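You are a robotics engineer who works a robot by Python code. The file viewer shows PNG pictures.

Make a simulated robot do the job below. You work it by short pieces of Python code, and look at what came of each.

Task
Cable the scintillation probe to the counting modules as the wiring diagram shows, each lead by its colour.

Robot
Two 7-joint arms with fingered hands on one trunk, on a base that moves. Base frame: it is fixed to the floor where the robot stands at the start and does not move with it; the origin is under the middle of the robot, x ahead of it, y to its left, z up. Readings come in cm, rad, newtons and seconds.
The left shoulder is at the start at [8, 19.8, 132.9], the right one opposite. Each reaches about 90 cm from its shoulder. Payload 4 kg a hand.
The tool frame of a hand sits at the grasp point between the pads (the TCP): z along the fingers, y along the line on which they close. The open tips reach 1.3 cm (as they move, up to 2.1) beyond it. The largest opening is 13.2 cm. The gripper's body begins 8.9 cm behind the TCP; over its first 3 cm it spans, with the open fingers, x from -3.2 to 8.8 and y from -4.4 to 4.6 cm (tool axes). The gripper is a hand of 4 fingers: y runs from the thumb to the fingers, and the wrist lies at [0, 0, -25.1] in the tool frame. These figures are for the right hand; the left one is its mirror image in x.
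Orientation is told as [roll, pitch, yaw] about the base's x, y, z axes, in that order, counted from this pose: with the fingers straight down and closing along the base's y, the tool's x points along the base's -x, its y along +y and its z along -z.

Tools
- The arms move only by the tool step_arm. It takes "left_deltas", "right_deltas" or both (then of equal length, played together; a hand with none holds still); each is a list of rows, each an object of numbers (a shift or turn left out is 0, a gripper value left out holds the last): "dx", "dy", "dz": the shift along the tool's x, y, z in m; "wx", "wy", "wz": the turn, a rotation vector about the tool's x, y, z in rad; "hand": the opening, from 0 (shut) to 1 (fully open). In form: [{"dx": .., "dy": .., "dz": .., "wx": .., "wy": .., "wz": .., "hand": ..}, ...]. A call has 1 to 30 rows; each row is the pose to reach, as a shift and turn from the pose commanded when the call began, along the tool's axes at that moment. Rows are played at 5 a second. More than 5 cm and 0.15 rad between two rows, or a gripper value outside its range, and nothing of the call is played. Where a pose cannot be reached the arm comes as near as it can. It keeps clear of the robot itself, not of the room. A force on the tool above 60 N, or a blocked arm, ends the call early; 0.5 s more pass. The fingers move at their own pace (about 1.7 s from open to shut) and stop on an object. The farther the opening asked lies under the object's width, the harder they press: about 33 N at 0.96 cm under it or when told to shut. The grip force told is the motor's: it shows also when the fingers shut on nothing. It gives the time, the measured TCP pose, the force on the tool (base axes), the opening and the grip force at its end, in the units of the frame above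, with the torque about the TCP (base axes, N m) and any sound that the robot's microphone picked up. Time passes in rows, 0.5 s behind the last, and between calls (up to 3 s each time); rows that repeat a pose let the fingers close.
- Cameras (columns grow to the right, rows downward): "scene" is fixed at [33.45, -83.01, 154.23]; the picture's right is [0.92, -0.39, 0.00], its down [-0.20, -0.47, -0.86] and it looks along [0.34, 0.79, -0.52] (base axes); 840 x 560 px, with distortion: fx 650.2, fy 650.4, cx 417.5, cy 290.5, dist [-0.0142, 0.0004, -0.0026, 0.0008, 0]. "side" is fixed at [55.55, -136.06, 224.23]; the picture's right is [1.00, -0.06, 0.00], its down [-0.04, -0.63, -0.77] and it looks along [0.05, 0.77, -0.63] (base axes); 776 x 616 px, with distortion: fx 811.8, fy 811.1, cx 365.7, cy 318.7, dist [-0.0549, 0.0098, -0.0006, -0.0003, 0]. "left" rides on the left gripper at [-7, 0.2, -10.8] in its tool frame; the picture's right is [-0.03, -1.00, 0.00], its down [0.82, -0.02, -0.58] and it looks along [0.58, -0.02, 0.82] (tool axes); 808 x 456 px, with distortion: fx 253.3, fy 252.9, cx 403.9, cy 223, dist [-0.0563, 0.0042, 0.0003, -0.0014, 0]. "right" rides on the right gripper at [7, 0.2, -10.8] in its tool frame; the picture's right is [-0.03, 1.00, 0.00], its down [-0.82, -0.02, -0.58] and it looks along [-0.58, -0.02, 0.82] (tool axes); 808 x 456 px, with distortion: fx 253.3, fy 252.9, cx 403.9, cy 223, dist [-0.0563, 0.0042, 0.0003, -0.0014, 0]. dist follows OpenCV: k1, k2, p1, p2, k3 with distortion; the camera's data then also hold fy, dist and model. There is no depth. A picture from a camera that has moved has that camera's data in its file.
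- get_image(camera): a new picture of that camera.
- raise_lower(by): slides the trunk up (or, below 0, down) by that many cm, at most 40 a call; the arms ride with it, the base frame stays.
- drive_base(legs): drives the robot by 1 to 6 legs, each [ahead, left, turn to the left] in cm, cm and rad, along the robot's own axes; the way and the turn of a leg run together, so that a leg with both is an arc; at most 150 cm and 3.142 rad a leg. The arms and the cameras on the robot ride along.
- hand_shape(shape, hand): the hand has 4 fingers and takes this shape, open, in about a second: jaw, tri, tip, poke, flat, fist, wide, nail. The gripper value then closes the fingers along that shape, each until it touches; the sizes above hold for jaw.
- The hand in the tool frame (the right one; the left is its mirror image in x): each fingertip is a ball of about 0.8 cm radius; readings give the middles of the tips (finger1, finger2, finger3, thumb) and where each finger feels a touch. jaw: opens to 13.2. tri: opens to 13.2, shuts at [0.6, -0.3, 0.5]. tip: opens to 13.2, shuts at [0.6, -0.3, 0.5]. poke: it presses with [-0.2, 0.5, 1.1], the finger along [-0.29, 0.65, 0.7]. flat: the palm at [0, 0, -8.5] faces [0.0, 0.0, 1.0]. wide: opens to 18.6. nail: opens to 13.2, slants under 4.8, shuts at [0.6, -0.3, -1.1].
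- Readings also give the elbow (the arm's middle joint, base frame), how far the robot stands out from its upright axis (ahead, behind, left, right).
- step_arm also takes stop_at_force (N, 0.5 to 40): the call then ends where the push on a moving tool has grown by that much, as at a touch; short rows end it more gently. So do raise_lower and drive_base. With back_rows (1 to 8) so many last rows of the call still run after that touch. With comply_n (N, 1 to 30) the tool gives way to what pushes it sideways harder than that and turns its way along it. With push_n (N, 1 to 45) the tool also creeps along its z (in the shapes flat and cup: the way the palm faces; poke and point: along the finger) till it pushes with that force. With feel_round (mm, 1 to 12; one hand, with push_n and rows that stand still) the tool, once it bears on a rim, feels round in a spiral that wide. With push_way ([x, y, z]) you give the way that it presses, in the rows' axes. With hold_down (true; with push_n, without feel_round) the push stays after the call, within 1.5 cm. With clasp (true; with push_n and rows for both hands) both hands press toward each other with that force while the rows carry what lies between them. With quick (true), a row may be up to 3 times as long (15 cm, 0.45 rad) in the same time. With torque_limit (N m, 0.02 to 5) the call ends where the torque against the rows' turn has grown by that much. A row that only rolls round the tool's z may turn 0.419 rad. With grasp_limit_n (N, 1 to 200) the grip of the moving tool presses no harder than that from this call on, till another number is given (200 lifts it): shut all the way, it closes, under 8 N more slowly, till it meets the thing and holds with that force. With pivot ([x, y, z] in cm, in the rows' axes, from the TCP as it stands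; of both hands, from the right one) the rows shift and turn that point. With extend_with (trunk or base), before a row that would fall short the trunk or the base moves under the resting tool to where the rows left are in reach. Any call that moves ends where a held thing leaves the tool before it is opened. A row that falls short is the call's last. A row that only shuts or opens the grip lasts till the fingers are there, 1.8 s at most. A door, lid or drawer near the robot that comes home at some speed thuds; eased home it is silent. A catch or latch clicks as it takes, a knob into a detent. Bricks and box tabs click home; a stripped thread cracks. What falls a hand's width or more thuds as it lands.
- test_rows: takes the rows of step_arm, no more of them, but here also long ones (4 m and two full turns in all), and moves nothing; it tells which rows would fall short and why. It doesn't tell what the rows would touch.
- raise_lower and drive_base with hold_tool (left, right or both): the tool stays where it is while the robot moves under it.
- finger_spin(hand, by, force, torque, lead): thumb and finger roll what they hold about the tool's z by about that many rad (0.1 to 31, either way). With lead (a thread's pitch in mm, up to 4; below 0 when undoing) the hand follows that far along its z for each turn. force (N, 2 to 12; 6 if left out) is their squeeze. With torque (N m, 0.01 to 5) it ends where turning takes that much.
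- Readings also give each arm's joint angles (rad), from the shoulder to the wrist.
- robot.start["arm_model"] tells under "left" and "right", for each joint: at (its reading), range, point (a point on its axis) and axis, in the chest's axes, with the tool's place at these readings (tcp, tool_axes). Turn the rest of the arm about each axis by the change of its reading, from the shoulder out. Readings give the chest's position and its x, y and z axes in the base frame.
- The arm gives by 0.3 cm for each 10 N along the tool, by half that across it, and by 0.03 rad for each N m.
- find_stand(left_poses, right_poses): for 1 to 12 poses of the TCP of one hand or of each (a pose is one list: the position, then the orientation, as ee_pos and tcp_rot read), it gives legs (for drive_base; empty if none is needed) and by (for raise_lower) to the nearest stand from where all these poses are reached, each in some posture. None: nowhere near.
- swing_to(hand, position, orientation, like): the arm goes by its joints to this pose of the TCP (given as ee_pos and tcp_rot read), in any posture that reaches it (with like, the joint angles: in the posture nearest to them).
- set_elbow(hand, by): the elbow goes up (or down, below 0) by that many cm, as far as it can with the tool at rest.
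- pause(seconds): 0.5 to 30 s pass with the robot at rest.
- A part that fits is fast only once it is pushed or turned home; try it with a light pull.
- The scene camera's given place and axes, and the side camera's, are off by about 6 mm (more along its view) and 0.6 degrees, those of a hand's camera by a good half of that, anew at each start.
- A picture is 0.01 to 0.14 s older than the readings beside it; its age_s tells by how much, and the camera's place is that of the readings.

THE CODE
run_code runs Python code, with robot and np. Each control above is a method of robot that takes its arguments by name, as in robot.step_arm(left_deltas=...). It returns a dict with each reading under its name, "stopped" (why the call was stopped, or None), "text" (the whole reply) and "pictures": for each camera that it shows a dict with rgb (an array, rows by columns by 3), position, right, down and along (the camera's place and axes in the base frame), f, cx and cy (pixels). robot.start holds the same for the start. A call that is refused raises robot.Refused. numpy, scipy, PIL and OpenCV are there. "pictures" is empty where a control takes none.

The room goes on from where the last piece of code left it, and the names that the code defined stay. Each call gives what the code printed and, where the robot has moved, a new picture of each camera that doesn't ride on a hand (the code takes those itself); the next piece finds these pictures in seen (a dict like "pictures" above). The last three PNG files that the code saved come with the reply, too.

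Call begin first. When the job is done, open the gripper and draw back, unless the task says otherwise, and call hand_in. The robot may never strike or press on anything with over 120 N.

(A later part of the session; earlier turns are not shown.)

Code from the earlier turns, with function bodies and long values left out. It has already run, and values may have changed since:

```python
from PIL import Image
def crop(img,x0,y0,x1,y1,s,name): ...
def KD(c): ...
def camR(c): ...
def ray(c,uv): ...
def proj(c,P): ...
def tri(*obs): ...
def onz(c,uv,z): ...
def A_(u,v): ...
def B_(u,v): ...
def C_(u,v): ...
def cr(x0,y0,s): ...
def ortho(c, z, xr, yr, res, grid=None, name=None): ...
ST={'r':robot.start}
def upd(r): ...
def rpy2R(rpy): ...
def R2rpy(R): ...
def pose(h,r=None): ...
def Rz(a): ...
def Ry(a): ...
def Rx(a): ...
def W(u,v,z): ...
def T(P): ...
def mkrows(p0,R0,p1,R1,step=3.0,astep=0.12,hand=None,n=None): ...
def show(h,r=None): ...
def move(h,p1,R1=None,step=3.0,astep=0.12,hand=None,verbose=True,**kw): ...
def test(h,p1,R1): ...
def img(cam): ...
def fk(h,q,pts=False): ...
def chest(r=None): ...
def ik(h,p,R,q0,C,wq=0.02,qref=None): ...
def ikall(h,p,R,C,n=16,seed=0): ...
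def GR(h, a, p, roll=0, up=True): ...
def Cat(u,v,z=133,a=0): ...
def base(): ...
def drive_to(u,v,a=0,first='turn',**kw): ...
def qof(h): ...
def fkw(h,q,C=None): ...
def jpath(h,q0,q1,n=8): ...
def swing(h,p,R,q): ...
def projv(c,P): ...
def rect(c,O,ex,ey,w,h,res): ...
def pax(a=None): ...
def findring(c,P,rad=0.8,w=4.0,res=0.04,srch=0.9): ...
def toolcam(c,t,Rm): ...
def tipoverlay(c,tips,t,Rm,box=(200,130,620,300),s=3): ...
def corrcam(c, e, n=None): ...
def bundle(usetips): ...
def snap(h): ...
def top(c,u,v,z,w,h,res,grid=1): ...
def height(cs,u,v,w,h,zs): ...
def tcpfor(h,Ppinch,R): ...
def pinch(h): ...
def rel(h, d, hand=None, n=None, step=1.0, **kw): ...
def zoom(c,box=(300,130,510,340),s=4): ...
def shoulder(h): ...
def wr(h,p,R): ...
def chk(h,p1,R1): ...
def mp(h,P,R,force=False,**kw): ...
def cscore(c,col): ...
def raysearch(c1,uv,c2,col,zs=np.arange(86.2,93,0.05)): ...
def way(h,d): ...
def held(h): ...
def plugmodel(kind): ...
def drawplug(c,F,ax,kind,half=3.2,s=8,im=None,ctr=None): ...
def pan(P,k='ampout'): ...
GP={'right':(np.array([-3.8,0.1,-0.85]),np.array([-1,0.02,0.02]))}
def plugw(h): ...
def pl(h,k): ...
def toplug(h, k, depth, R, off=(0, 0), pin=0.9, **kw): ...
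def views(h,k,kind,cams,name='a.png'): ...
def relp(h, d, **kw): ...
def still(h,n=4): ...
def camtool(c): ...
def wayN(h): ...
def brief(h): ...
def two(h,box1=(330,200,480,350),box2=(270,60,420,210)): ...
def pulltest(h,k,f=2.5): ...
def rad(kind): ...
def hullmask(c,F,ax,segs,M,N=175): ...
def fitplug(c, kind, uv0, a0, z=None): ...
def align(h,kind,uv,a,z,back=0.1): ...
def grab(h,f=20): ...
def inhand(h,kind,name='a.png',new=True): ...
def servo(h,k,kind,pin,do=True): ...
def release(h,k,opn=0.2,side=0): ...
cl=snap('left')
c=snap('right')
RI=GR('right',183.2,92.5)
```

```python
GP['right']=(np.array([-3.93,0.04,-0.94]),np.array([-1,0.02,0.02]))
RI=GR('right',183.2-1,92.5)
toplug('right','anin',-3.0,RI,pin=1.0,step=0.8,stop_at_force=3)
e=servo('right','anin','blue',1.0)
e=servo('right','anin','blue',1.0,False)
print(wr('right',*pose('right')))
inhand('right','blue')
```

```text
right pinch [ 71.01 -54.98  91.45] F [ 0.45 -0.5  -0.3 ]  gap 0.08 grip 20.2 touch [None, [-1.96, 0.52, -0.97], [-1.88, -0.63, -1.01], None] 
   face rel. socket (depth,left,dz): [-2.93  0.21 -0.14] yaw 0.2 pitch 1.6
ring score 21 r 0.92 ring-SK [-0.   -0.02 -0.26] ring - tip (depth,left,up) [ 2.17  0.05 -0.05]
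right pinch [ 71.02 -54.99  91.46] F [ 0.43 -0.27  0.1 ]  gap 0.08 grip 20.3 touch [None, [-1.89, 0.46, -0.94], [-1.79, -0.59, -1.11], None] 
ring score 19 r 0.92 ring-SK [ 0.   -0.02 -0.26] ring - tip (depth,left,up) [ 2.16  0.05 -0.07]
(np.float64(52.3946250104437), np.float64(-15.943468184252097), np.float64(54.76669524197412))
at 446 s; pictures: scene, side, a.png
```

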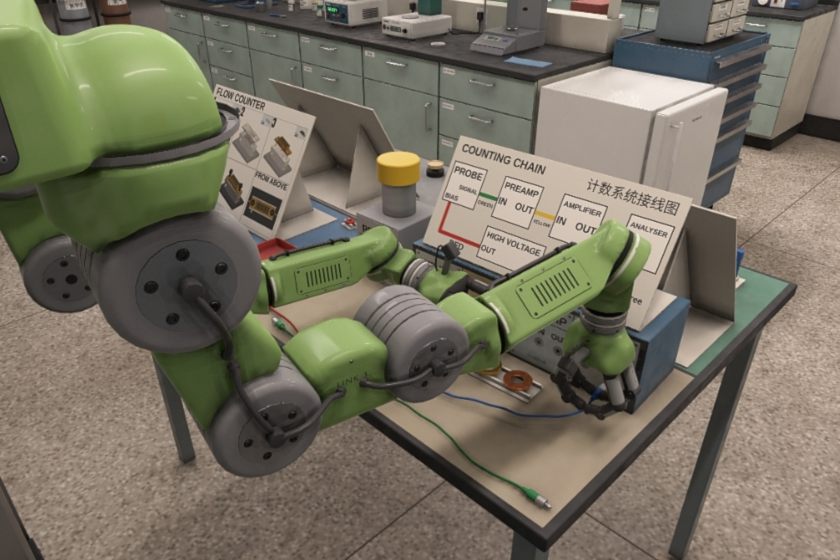

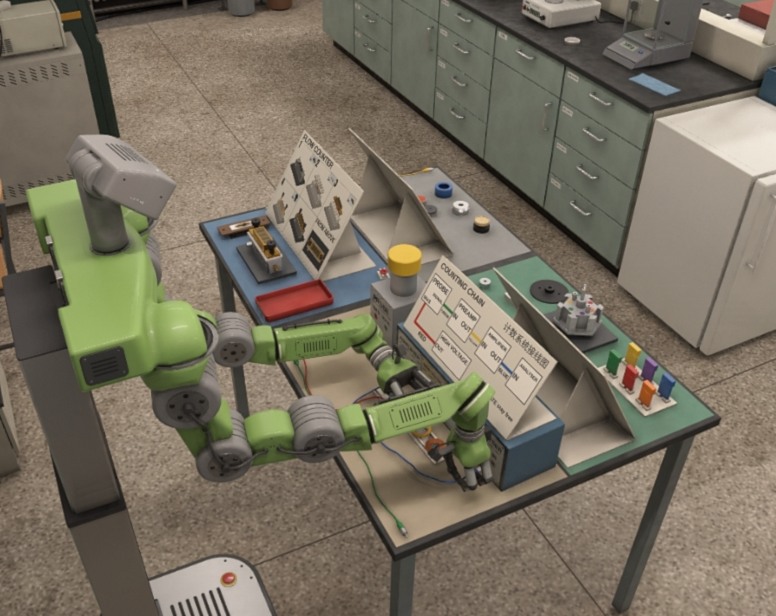

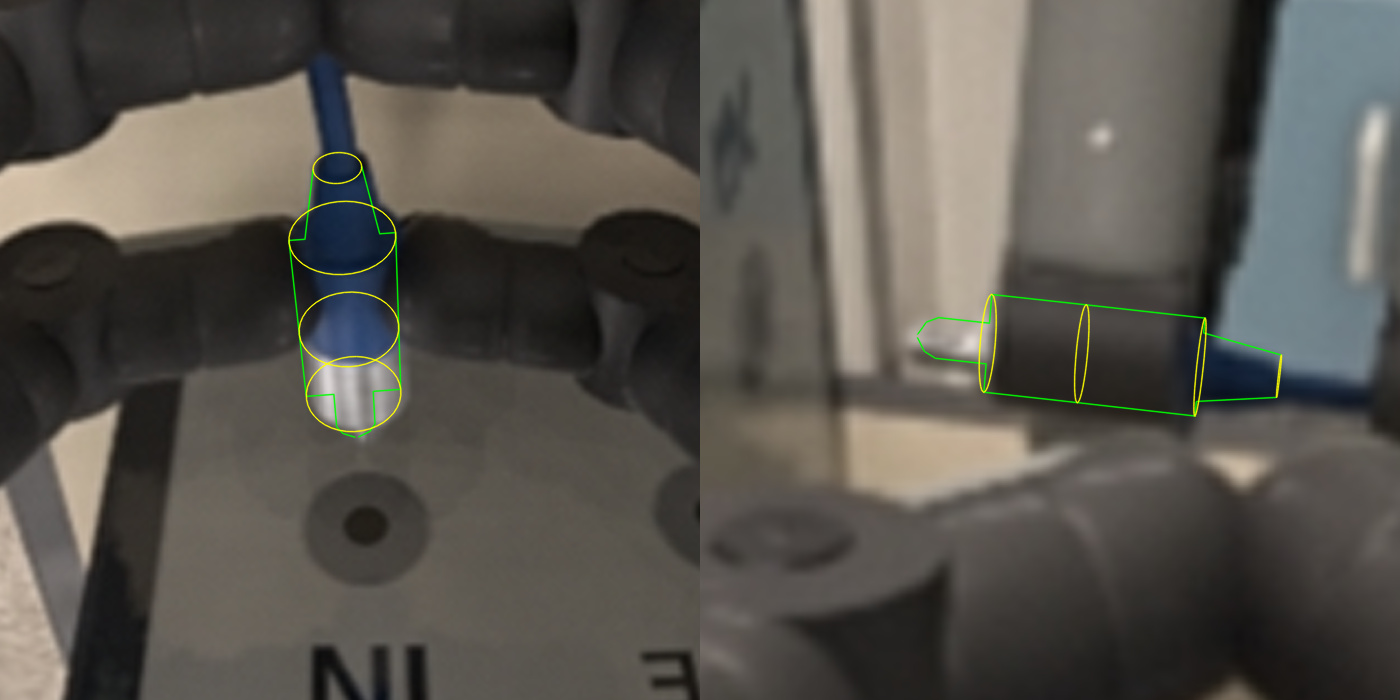

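```python
def seat(h,k,dist,f=14,feel=3):
    relp(h,[dist,0,0],step=0.15,stop_at_force=4); brief(h); pl(h,k)
    r=upd(robot.step_arm(**{h+'_deltas':[{}]*10},push_n=f,feel_round=feel,push_way=wayN(h))); brief(h); pl(h,k); return r
relp('right',[1.4,0.02,0.07],n=4); brief('right')
r=seat('right','anin',1.4)
inhand('right','blue')
```

```text
right pinch [ 72.25 -54.9   91.47] F [ 0.61  0.19 -0.3 ]  gap 0.08 grip 20.0 touch [None, [-1.99, 0.53, -1.0], [-1.86, -0.62, -0.92], None] 
right pinch [ 73.04 -54.88  91.5 ] F [-0.78  0.2   0.3 ]  gap 0.08 grip 20.1 touch [None, [-1.9, 0.48, -1.02], [-1.71, -0.63, -0.92], None] STOP
   >> ["stopped in row 9 (right hand): the force on the tool changed by as much as was asked; the commanded pose now lies on the row's line, as far along as the tool got"]
   face rel. socket (depth,left,dz): [-0.89  0.2  -0.09] yaw 0.2 pitch 1.7
right pinch [ 73.86 -54.81  91.49] F [-4.86 -0.36  2.4 ] mean [-6.89 -0.36 -0.12] gap 0.07 grip 19.9 touch [None, [-1.88, 0.48, -0.99], [-1.86, -0.57, -0.96], None] STOP
   >> ['the right tool went since the first touch: [0.62, 0.23, -0.05]', 'heard: snap', 'stopped in row 10 (right hand): it sank and bears again, or is held from two sides; the commanded pose is now the measured one']
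   face rel. socket (depth,left,dz): [-0.08  0.26 -0.03] yaw 1.1 pitch 3.4
at 454 s; pictures: scene, side, a.png
```

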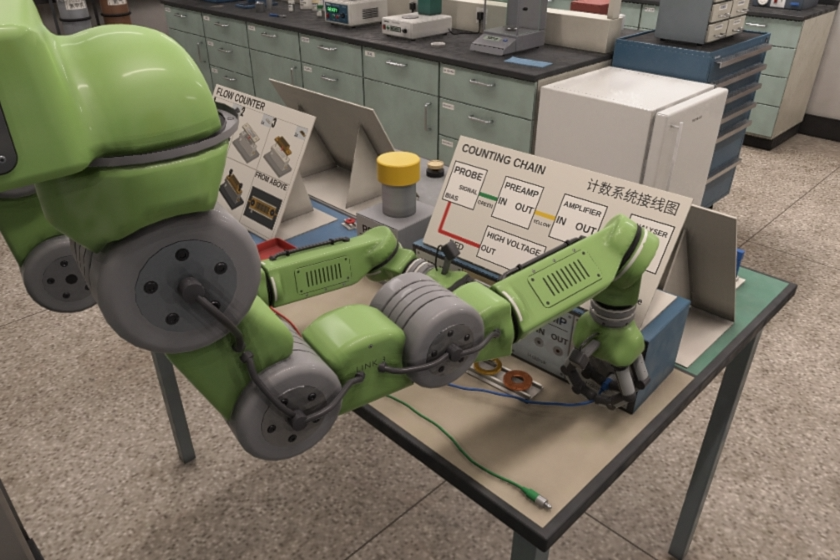

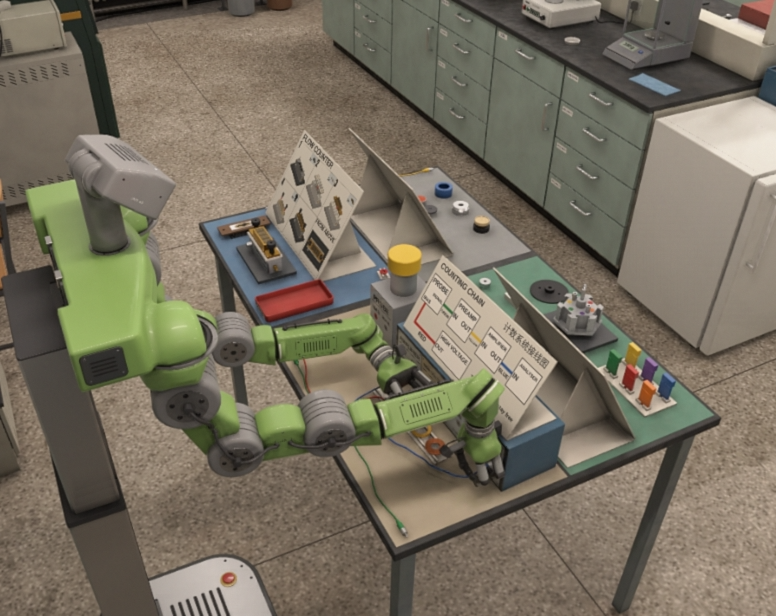

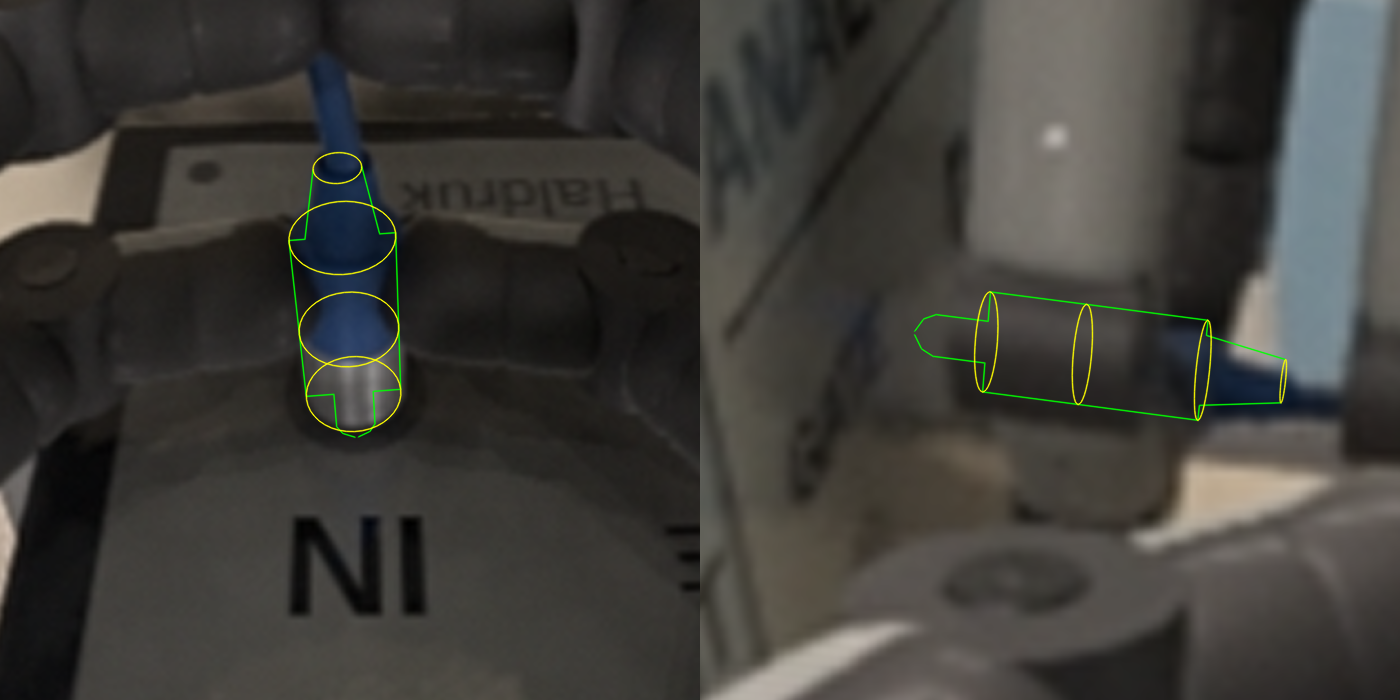

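```python
release('right','anin',0.2)
mp('left',(63,-22,102),GR('left',-65,22),step=2.5)
mp('left',(62,-6,104),GR('left',-30,35),step=2.5,hand=1.0)
upd(robot.step_arm(left_deltas=[{'hand':1.0}]))
cl=snap('left'); Image.fromarray(cl['rgb']).save('a.png')
```

```text
right pinch [ 73.89 -54.83  91.57] F [ 2.53 -0.66  0.8 ] mean [ 2.67 -0.16  0.48] gap 0.07 grip 19.8 touch [None, [-1.92, 0.53, -1.1], [-1.93, -0.57, -0.99], None] 
   face rel. socket (depth,left,dz): [-0.05  0.23  0.05] yaw 1.1 pitch 3.4
right pinch [ 73.92 -54.85  91.57] F [-2.89 -0.27  0.5 ] mean [-2.27 -0.02  0.51] gap 0.07 grip 20.1 touch [None, [-1.89, 0.52, -0.96], [-1.91, -0.58, -0.98], None] 
right pinch [ 73.9  -54.76  91.47] F [ 0.05 -0.98 -0.4 ] mean [-0.85 -0.13  0.2 ] gap 2.7 grip 0.0 touch None 
right pinch [ 73.59 -54.89  92.1 ] F [0.44 0.58 0.3 ]  gap 2.7 grip 0.2 touch None 
right pinch [ 72.98 -54.93  94.88] F [-0.35 -0.08  0.2 ]  gap 2.7 grip 0.1 touch None 
right pinch [ 68.86 -55.19  96.71] F [-0.43  0.27  0.6 ]  gap 2.7 grip 0.0 touch None 
left pinch [ 62.98 -21.89 102.09] F [ 0.39 -0.37  0.1 ]  gap 0.0 grip 4.9 touch None 
    q [0.108, -0.435, 1.234, 1.08, 1.602, -1.676, 0.925] reach 38 56
Traceback (most recent call last):
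  File "code73", line 4, in <module>
    mp('left',(62,-6,104),GR('left',-30,35),step=2.5,hand=1.0)
    ~~^^^^^^^^^^^^^^^^^^^^^^^^^^^^^^^^^^^^^^^^^^^^^^^^^^^^^^^^
  File "code30", line 15, in mp
    if not force and ((lo<32 and lo<st-0.3) or hi>63): raise Exception('reach check: %.1f %.1f'%(lo,hi))
                                                       ^^^^^^^^^^^^^^^^^^^^^^^^^^^^^^^^^^^^^^^^^^^^^^^^^
Exception: reach check: 31.1 42.1
at 464 s; pictures: scene, side, b.png
```

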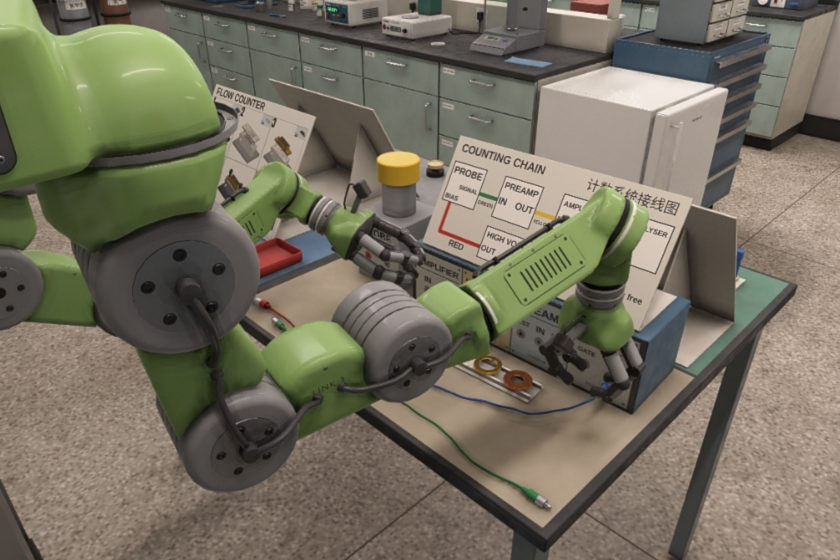

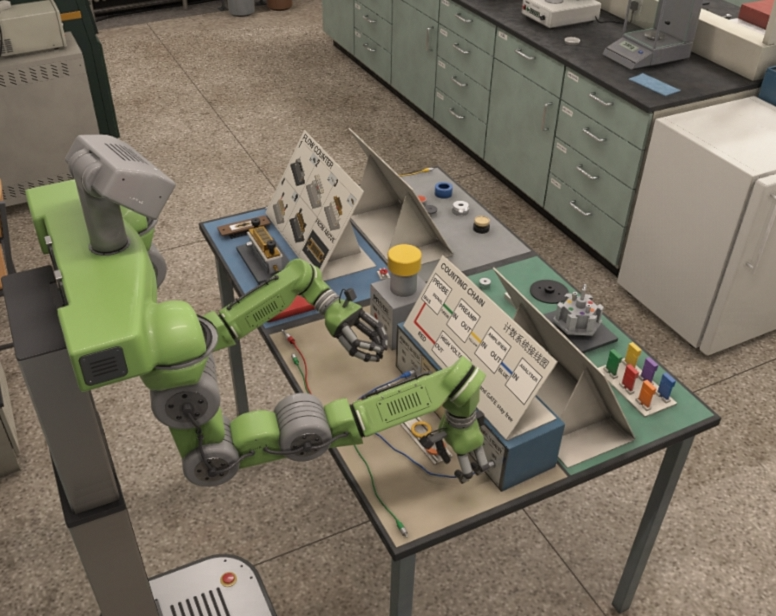

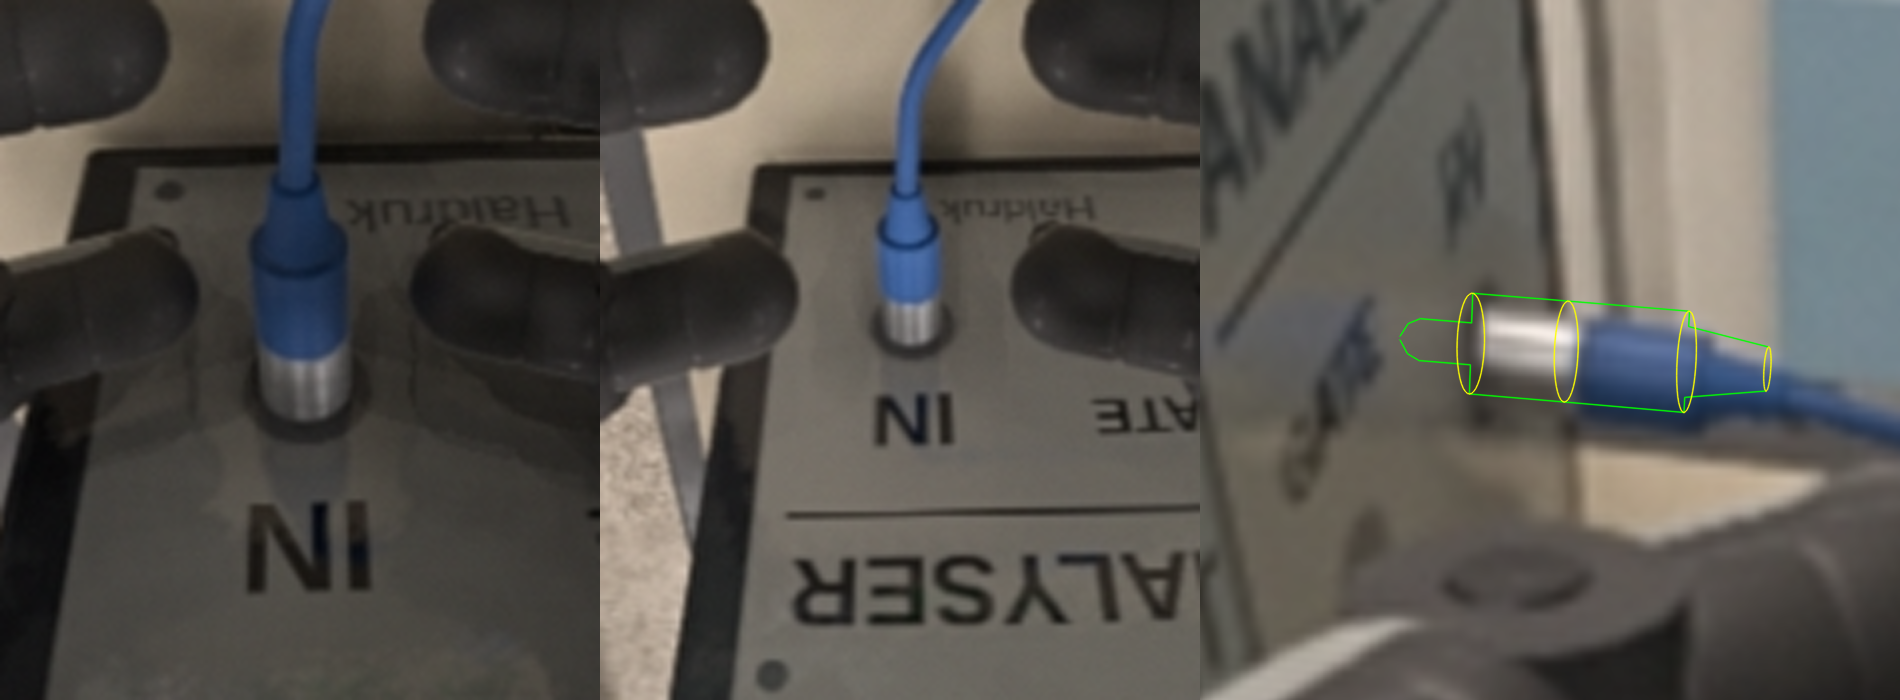

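```python
R=GR('right',90,90); print(test('right',tcpfor('right',W(52.8,-58,94),R),R))
mp('right',(60,-56,97),GR('right',150,90),step=2)
mp('right',(53,-57,93),R,step=2)
mp('right',(52.9,-57.7,90),R,step=1.5,stop_at_force=4)
c=snap('right'); x,im=fitplug(c,'green',(52.8,-57.9),-90); print(x)
Image.fromarray(im).save('a.png'); Image.fromarray(np.vstack([c['rgb'],snap('left')['rgb']])).save('b.png')
```

```text
every row is in reach
right fingertips at the last pose, as now bent (base frame): [[70.9, -30.8, 94.0], [72.2, -34.2, 94.0], [68.3, -35.7, 94.0], [67.0, -32.3, 94.0]]
right pinch [ 59.98 -56.1   96.96] F [-1.13 -0.42  0.  ]  gap 2.7 grip 0.1 touch None 
    q [0.22, -0.269, 1.686, 0.433, 0.871, -2.34, -0.4] reach 43 51
right pinch [ 53.05 -56.97  93.09] F [-0.47  0.18 -0.1 ]  gap 2.7 grip 0.0 touch None 
    q [0.246, -0.579, 1.682, 0.719, 0.836, -2.299, 0.586] reach 38 44
right pinch [ 52.84 -57.87  90.01] F [-0.72 -0.47 -0.5 ]  gap 2.7 grip 0.0 touch None 
    q [0.272, -0.564, 1.592, 0.738, 0.785, -2.21, 0.511] reach 38 42
[ 52.29 -57.95 -89.5 ]
at 470 s; pictures: scene, side, a.png, b.png
```

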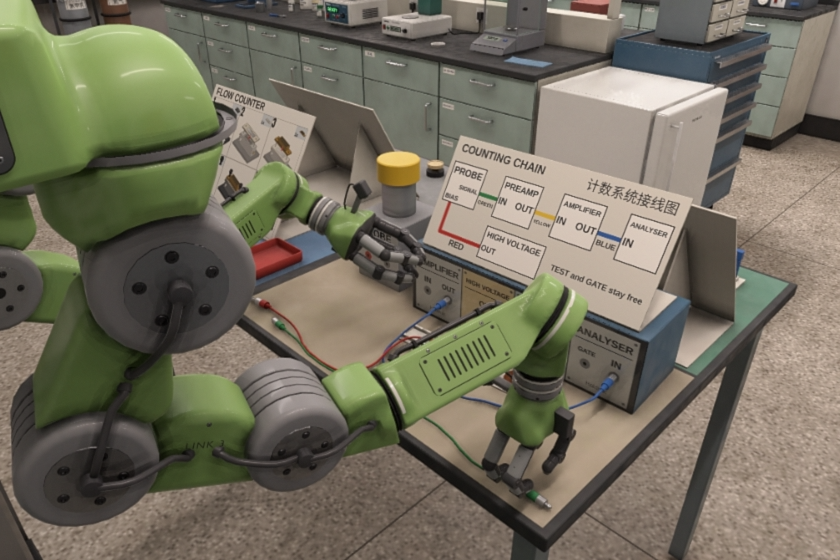

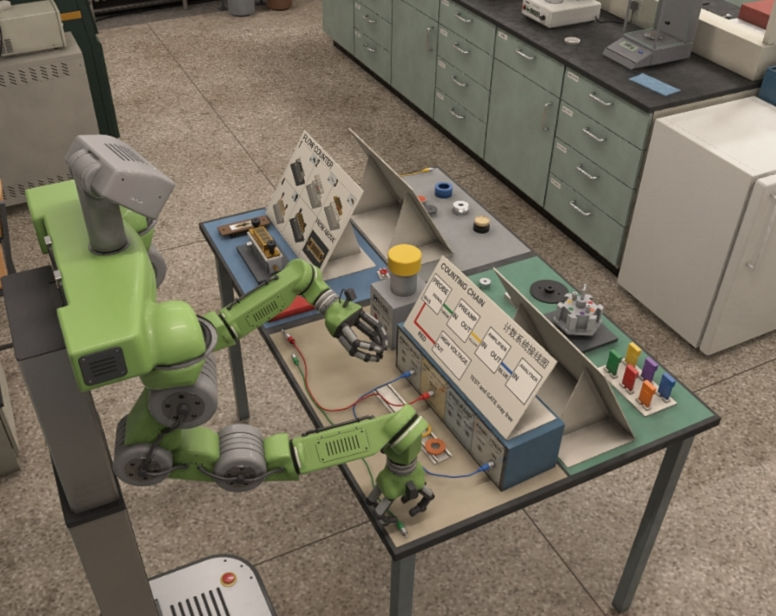

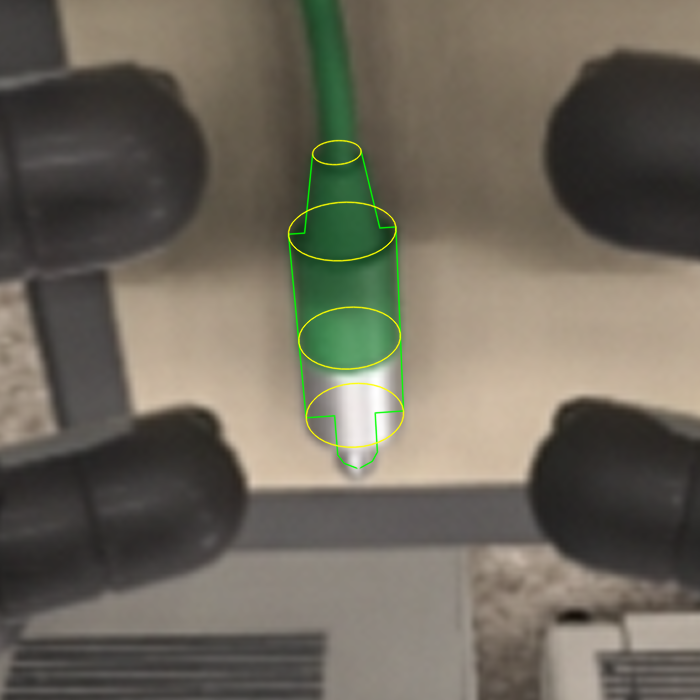

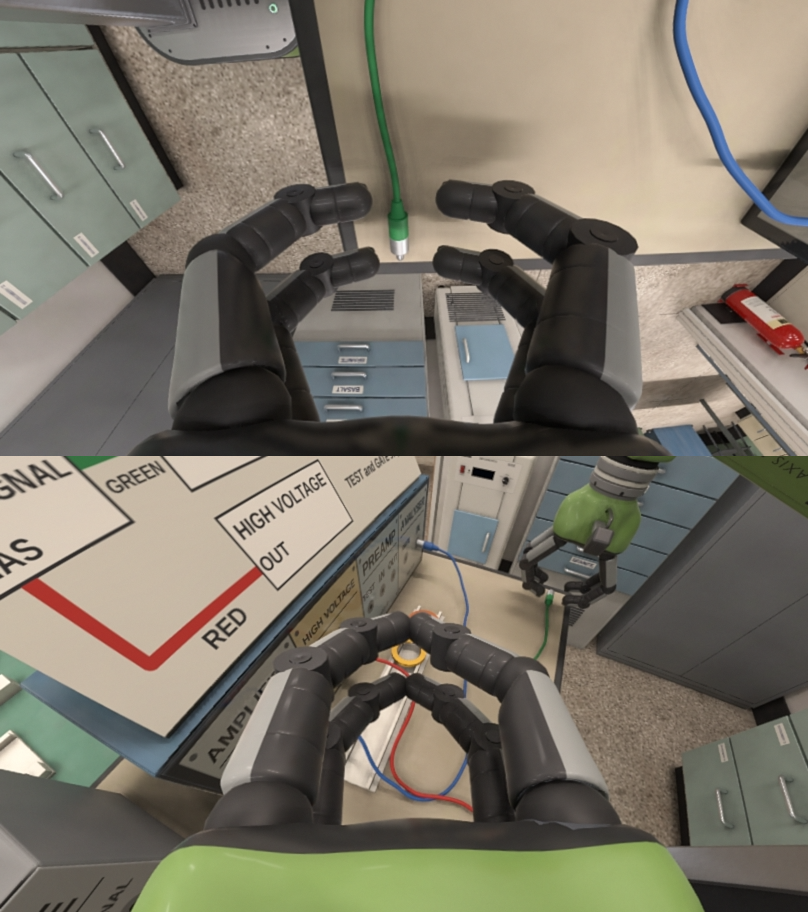

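```python
x,im1=align('right','green',x[:2],x[2],88.3,back=0.0)
x,im2=align('right','green',x[:2],x[2],87.5,back=0.0)
Image.fromarray(np.hstack([im1,im2])).save('a.png')
c=grab('right')
```

```text
plug [ 52.29 -57.97 -89.86] corr [-0.4  0.1]
right pinch [ 52.32 -57.58  88.22] F [ 0.39 -0.37  0.2 ]  gap 2.7 grip 0.0 touch None 
    q [0.269, -0.583, 1.552, 0.77, 0.745, -2.15, 0.48] reach 38 42
plug [ 52.18 -57.76 -89.9 ] corr [0.07 0.05]
right pinch [ 52.53 -57.57  87.59] F [ 0.62  1.05 -0.6 ]  gap 2.7 grip 0.0 touch None 
    q [0.267, -0.569, 1.529, 0.764, 0.735, -2.131, 0.461] reach 37 42
right pinch [ 52.53 -57.7   86.79] F [ 0.71 -0.92  2.3 ] mean [0.11 0.09 0.55] gap 2.72 grip 0.0 touch [[1.91, 1.73, -0.25], None, [-1.82, -1.79, -0.27], [1.87, -2.11, -0.27]] 
right pinch [ 52.6  -57.68  86.82] F [0.63 0.51 2.3 ] mean [-0.19 -0.08  3.55] gap 0.33 grip 5.1 touch [[1.96, 0.59, -0.28], [-1.88, 0.6, -1.02], [-1.86, -0.54, -1.04], [1.89, -0.9, -0.36]] 
right pinch [ 52.54 -57.51  88.23] F [-0.35 -0.08  0.  ]  gap 0.32 grip 5.0 touch [None, [-1.92, 0.62, -0.94], [-1.76, -0.64, -1.03], None] 
right pinch [ 52.53 -57.54  88.25] F [-1.08 -0.01 -0.3 ] mean [-0.09  0.01 -0.12] gap 0.08 grip 20.3 touch [None, [-1.88, 0.47, -0.93], [-1.84, -0.62, -0.9], None] 
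[[1.76, 0.44, -1.07], [-1.83, 0.93, -1.17], [-1.82, -1.13, -1.26], [1.84, -0.79, -1.09]]
at 479 s; pictures: scene, side, a.png, b.png
```

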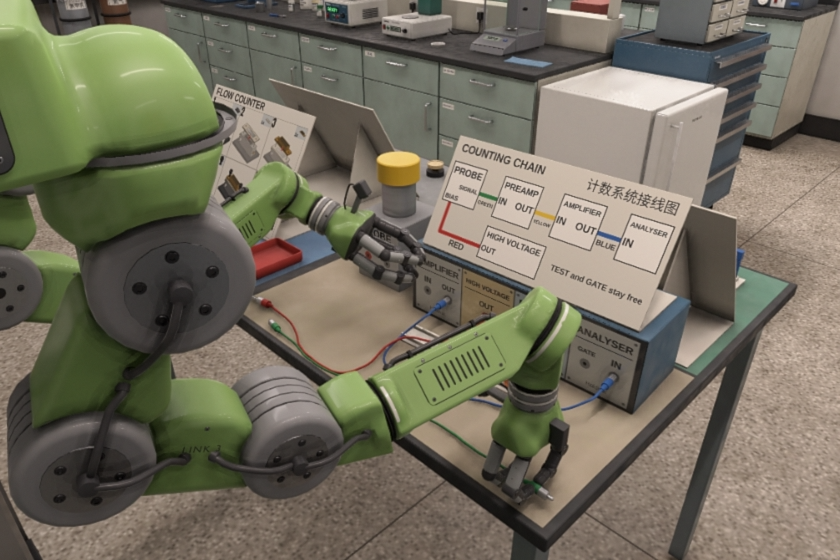

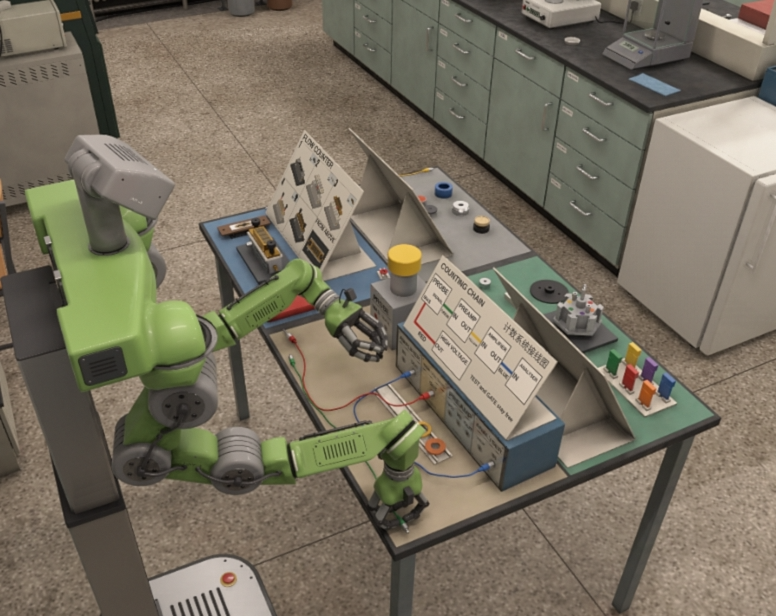

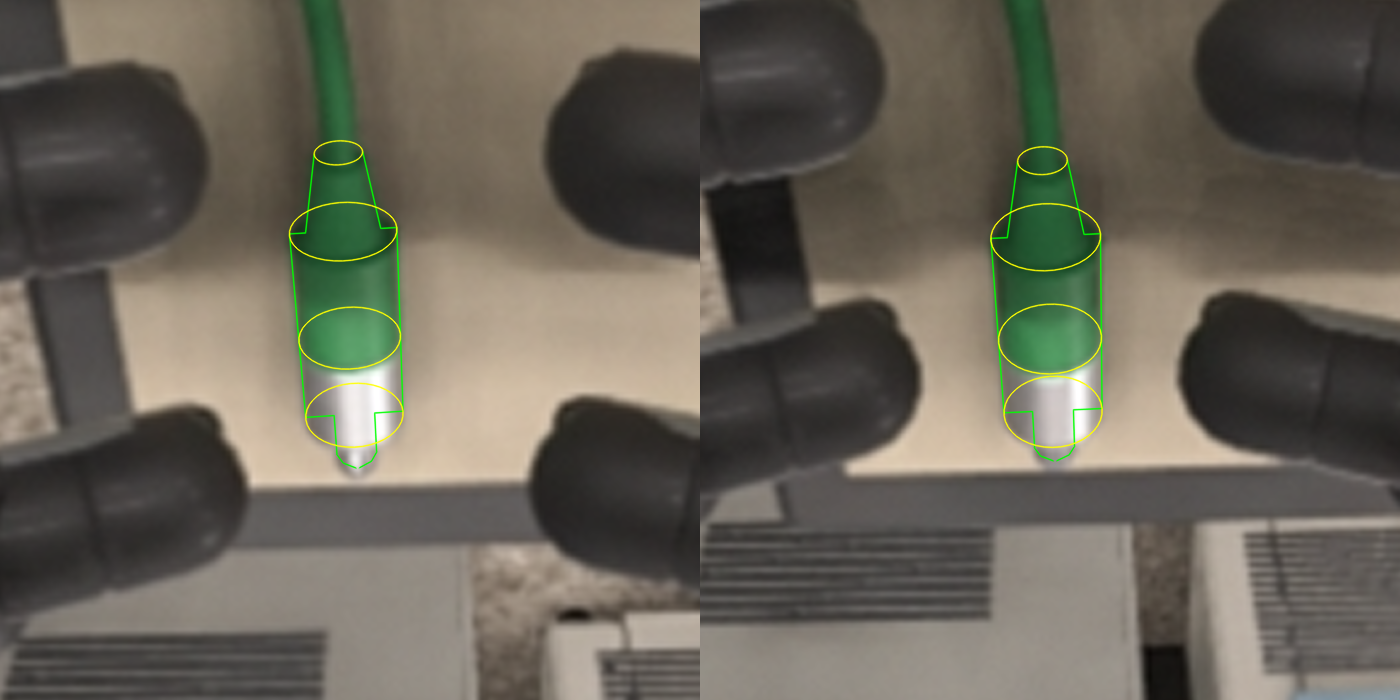

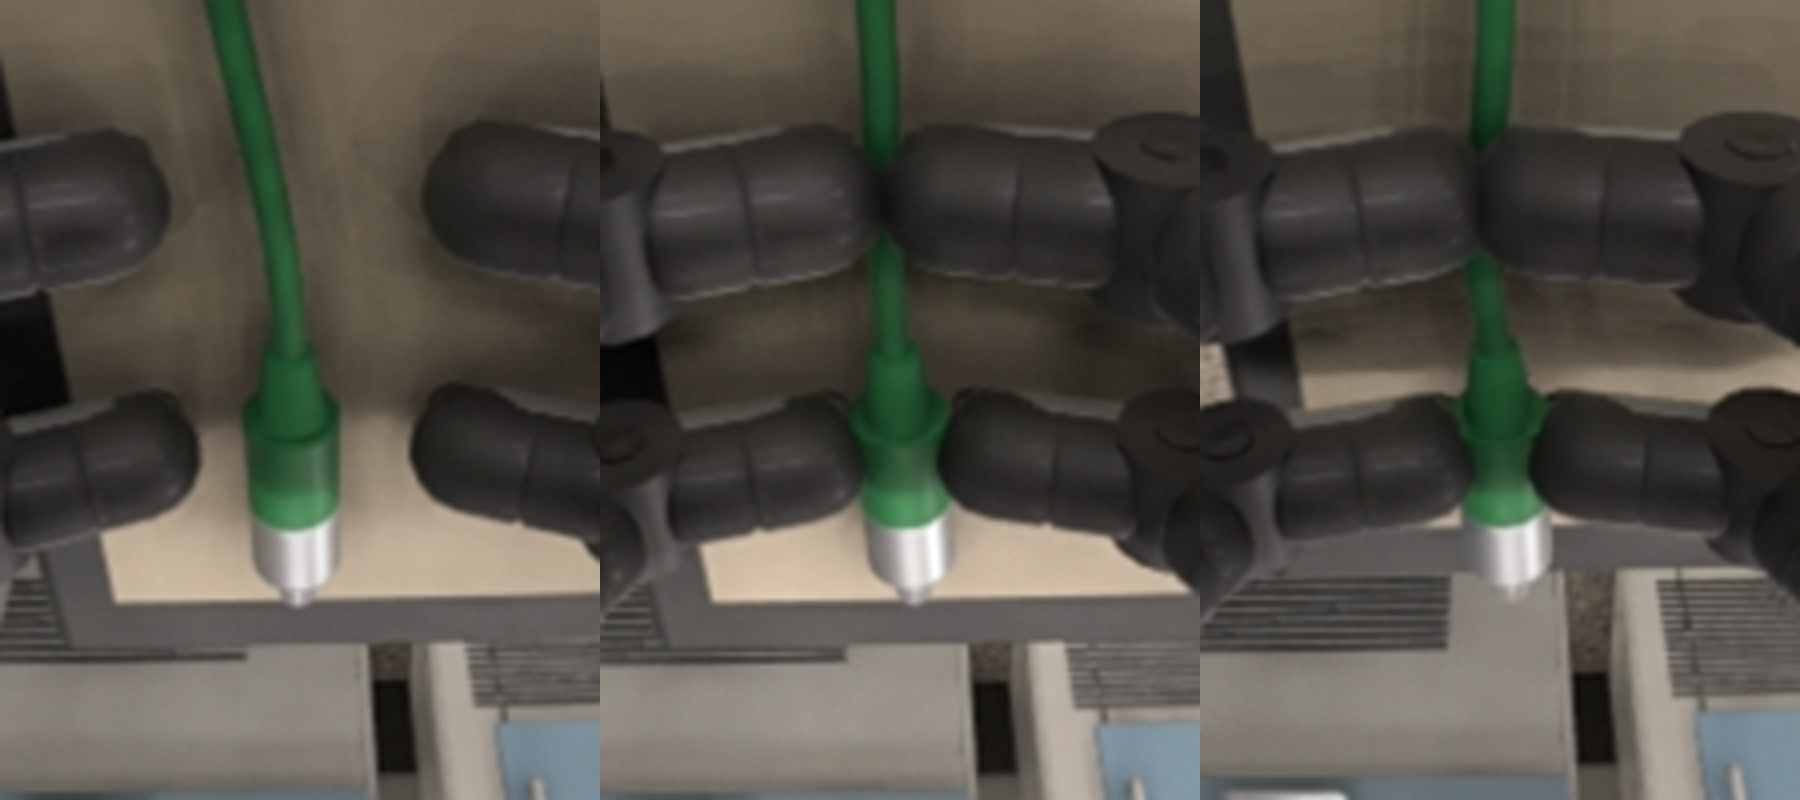

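```python
mp('left',(56,-2,98),GR('left',-70,45),step=2.5,hand=1.0)
upd(robot.step_arm(left_deltas=[{'hand':1.0}]))
cl=snap('left'); Image.fromarray(cl['rgb']).save('a.png'); Image.fromarray(top(cl,56,-6,86.6,40,22,0.035,2)).save('b.png')
```

```text
left pinch [56.18 -2.05 97.95] F [0.03 0.63 0.5 ]  gap 13.11 grip 0.0 touch None 
    q [0.506, -0.429, 1.433, 0.881, 1.768, -2.436, 1.054] reach 38 42
at 482 s; pictures: scene, side, a.png, b.png
```

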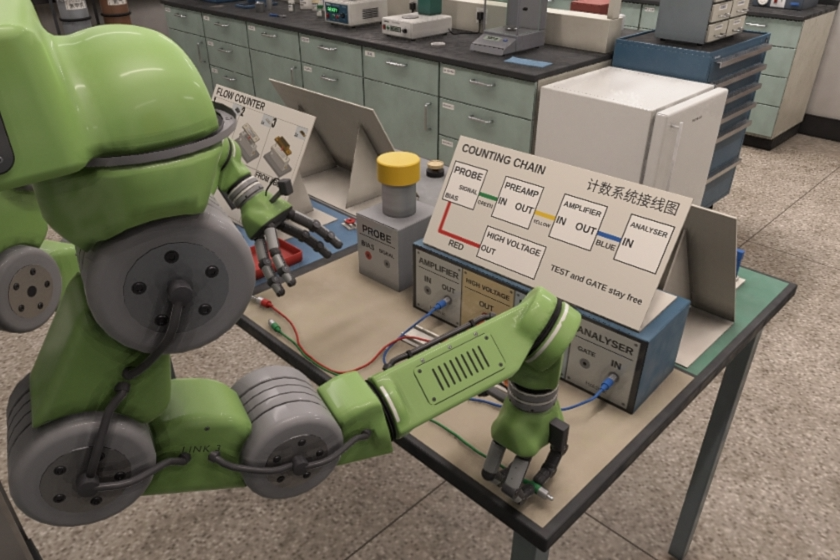

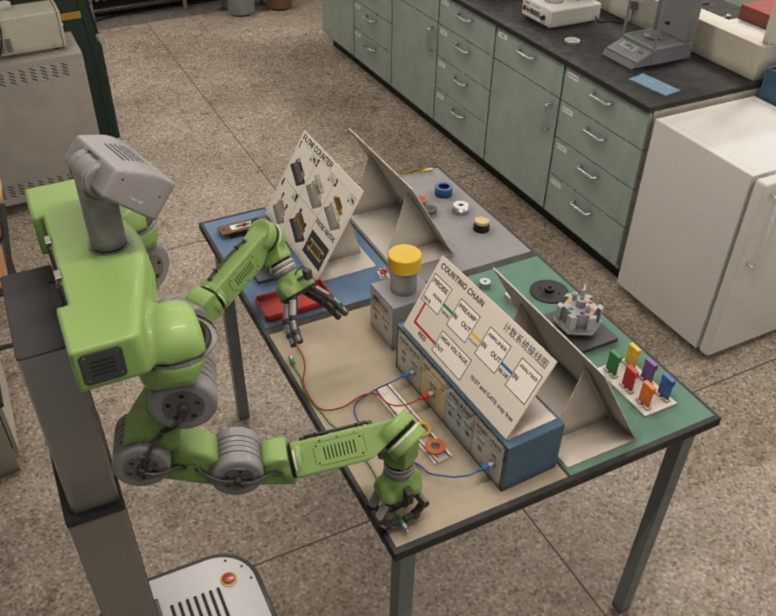

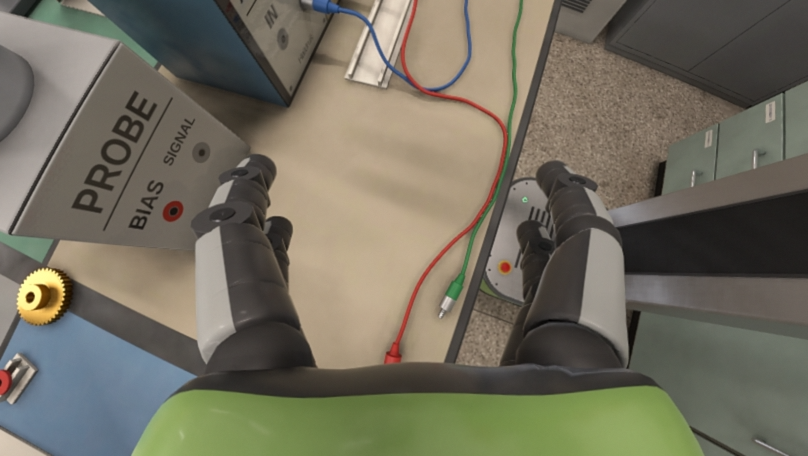

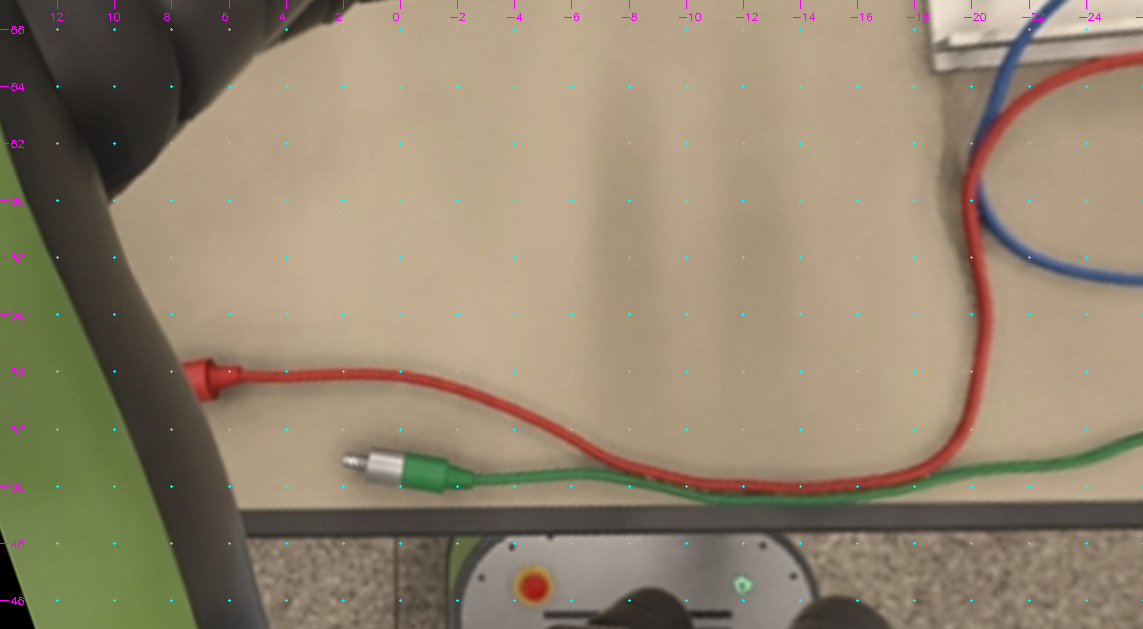

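```python
R=GR('right',92,90)
mp('right',(56,-57.8,88.2),R,step=0.6)
mp('right',(56,-57.8,86.5),R,step=0.2,stop_at_force=2)
upd(robot.step_arm(right_deltas=[{'hand':0.2}]*2)); brief('right')
rel('right',[0,0,7],step=1.0); brief('right')
c=snap('right'); cl=snap('left')
Image.fromarray(c['rgb']).save('a.png'); Image.fromarray(top(cl,56,-6,86.6,40,22,0.035,2)).save('b.png')
```

```text
right pinch [ 55.99 -57.78  88.17] F [-0.17  0.39 -1.3 ]  gap 0.08 grip 20.3 touch [None, [-1.87, 0.6, -0.9], [-1.82, -0.67, -0.92], None] 
    q [0.25, -0.38, 1.468, 0.637, 0.74, -2.143, 0.463] reach 38 45
right pinch [ 55.95 -57.94  86.96] F [ 0.37  0.39 -1.2 ]  gap 0.08 grip 19.9 touch [None, [-1.88, 0.5, -0.98], [-1.86, -0.56, -0.84], None] STOP
   >> ["stopped in row 9 (right hand): the force on the tool changed by as much as was asked; the commanded pose now lies on the row's line, as far along as the tool got"]
    q [0.255, -0.375, 1.429, 0.646, 0.719, -2.096, 0.422] reach 41 46
right pinch [ 55.92 -57.97  86.93] F [-0.34  0.78  1.9 ] mean [0.24 0.12 0.68] gap 2.63 grip 0.1 touch [None, [-2.09, 1.65, -0.27], [-2.18, -1.75, -0.3], None] 
right pinch [ 55.99 -58.02  93.85] F [-0.84 -1.07 -0.1 ]  gap 2.65 grip 0.0 touch None
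at 490 s; pictures: scene, side, a.png, b.png
```

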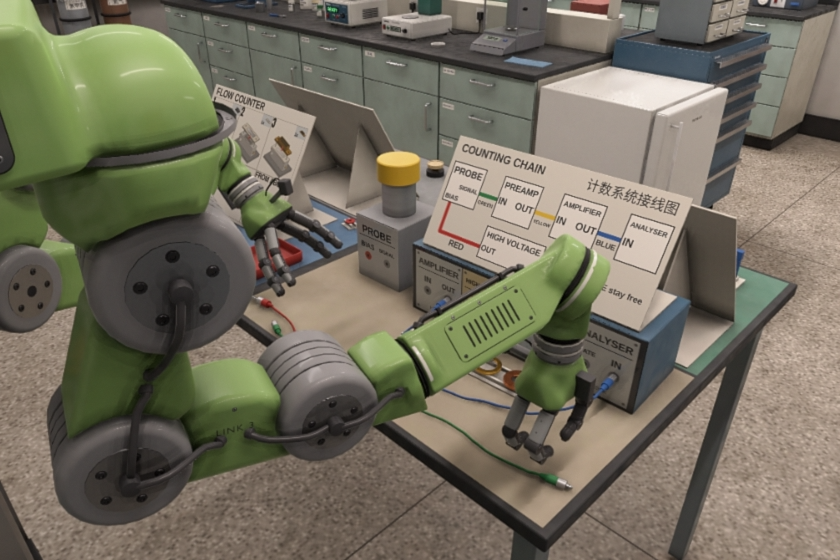

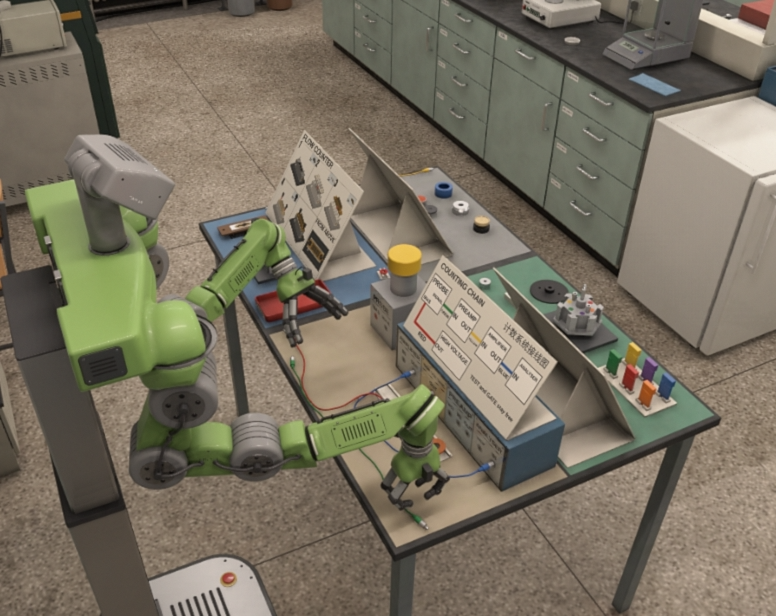

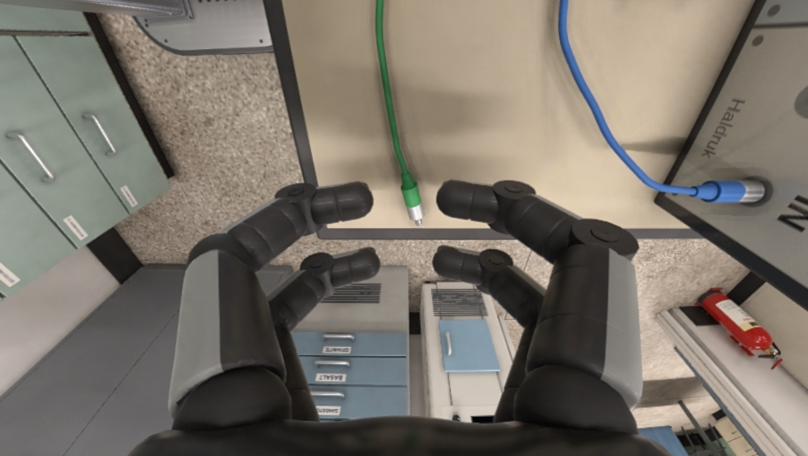

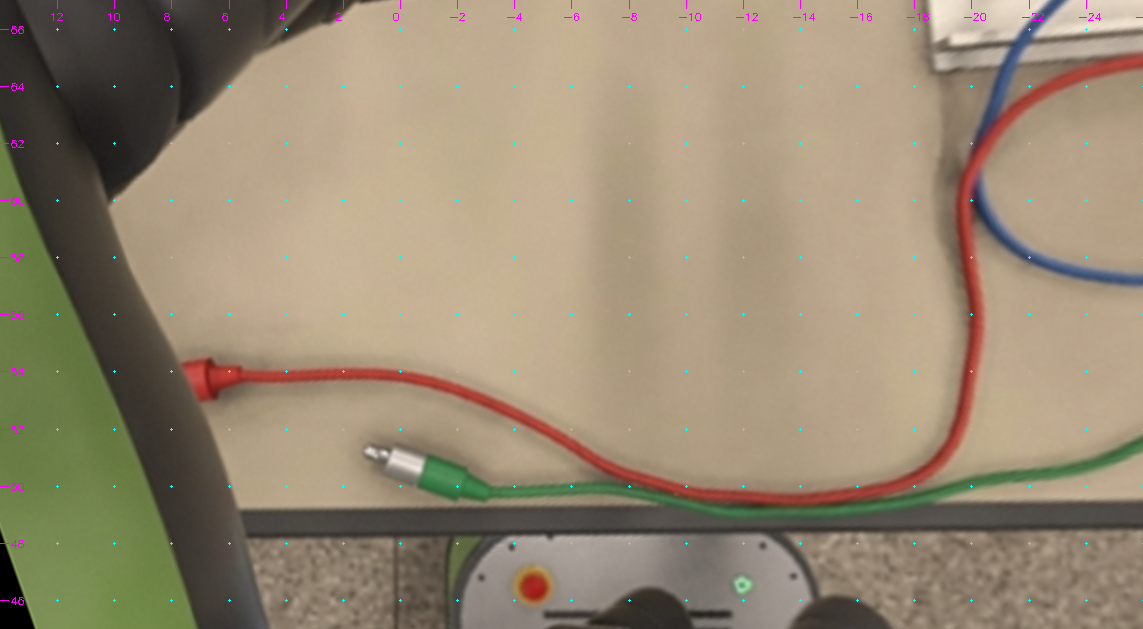

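```python
upd(robot.step_arm(left_deltas=[{'hand':0.3}]))
upd(robot.hand_shape(shape='nail',hand='left'))
upd(robot.step_arm(left_deltas=[{'hand':0.18}])); print(ST['r']['left_fingertips'])
R=GR('left',-110,90); print(test('left',tcpfor('left',W(50.4,-1.5,92),R),R))
mp('left',(51.5,-1.5,94),R,step=2)
mp('left',(50.4,-1.5,90),R,step=1.5,stop_at_force=4)
c=snap('left'); x,im=fitplug(c,'green',(50.3,-1.5),70); print(x)
Image.fromarray(im).save('a.png'); Image.fromarray(c['rgb']).save('b.png')
```

```text
[[-1.83, 1.89, -1.16], [1.86, 1.91, -1.07], [1.81, -1.88, -1.12], [-1.84, -1.93, -1.07]]
every row is in reach
left fingertips at the last pose, as now bent (base frame): [[49.4, 13.4, 92.0], [49.4, 17.0, 92.0], [45.6, 16.9, 92.0], [45.5, 13.3, 92.0]]
left pinch [51.48 -1.47 94.03] F [ 0.08 -0.35  0.7 ]  gap 2.21 grip 0.1 touch None 
    q [0.091, -0.579, 1.381, 1.197, 1.117, -2.662, 0.679] reach 35 42
left pinch [50.5  -1.62 89.85] F [-0.63  0.03 -0.1 ]  gap 2.21 grip 0.1 touch None 
    q [0.093, -0.583, 1.232, 1.274, 0.977, -2.491, 0.539] reach 34 38
[50.08 -1.35 70.48]
at 500 s; pictures: scene, side, a.png, b.png
```

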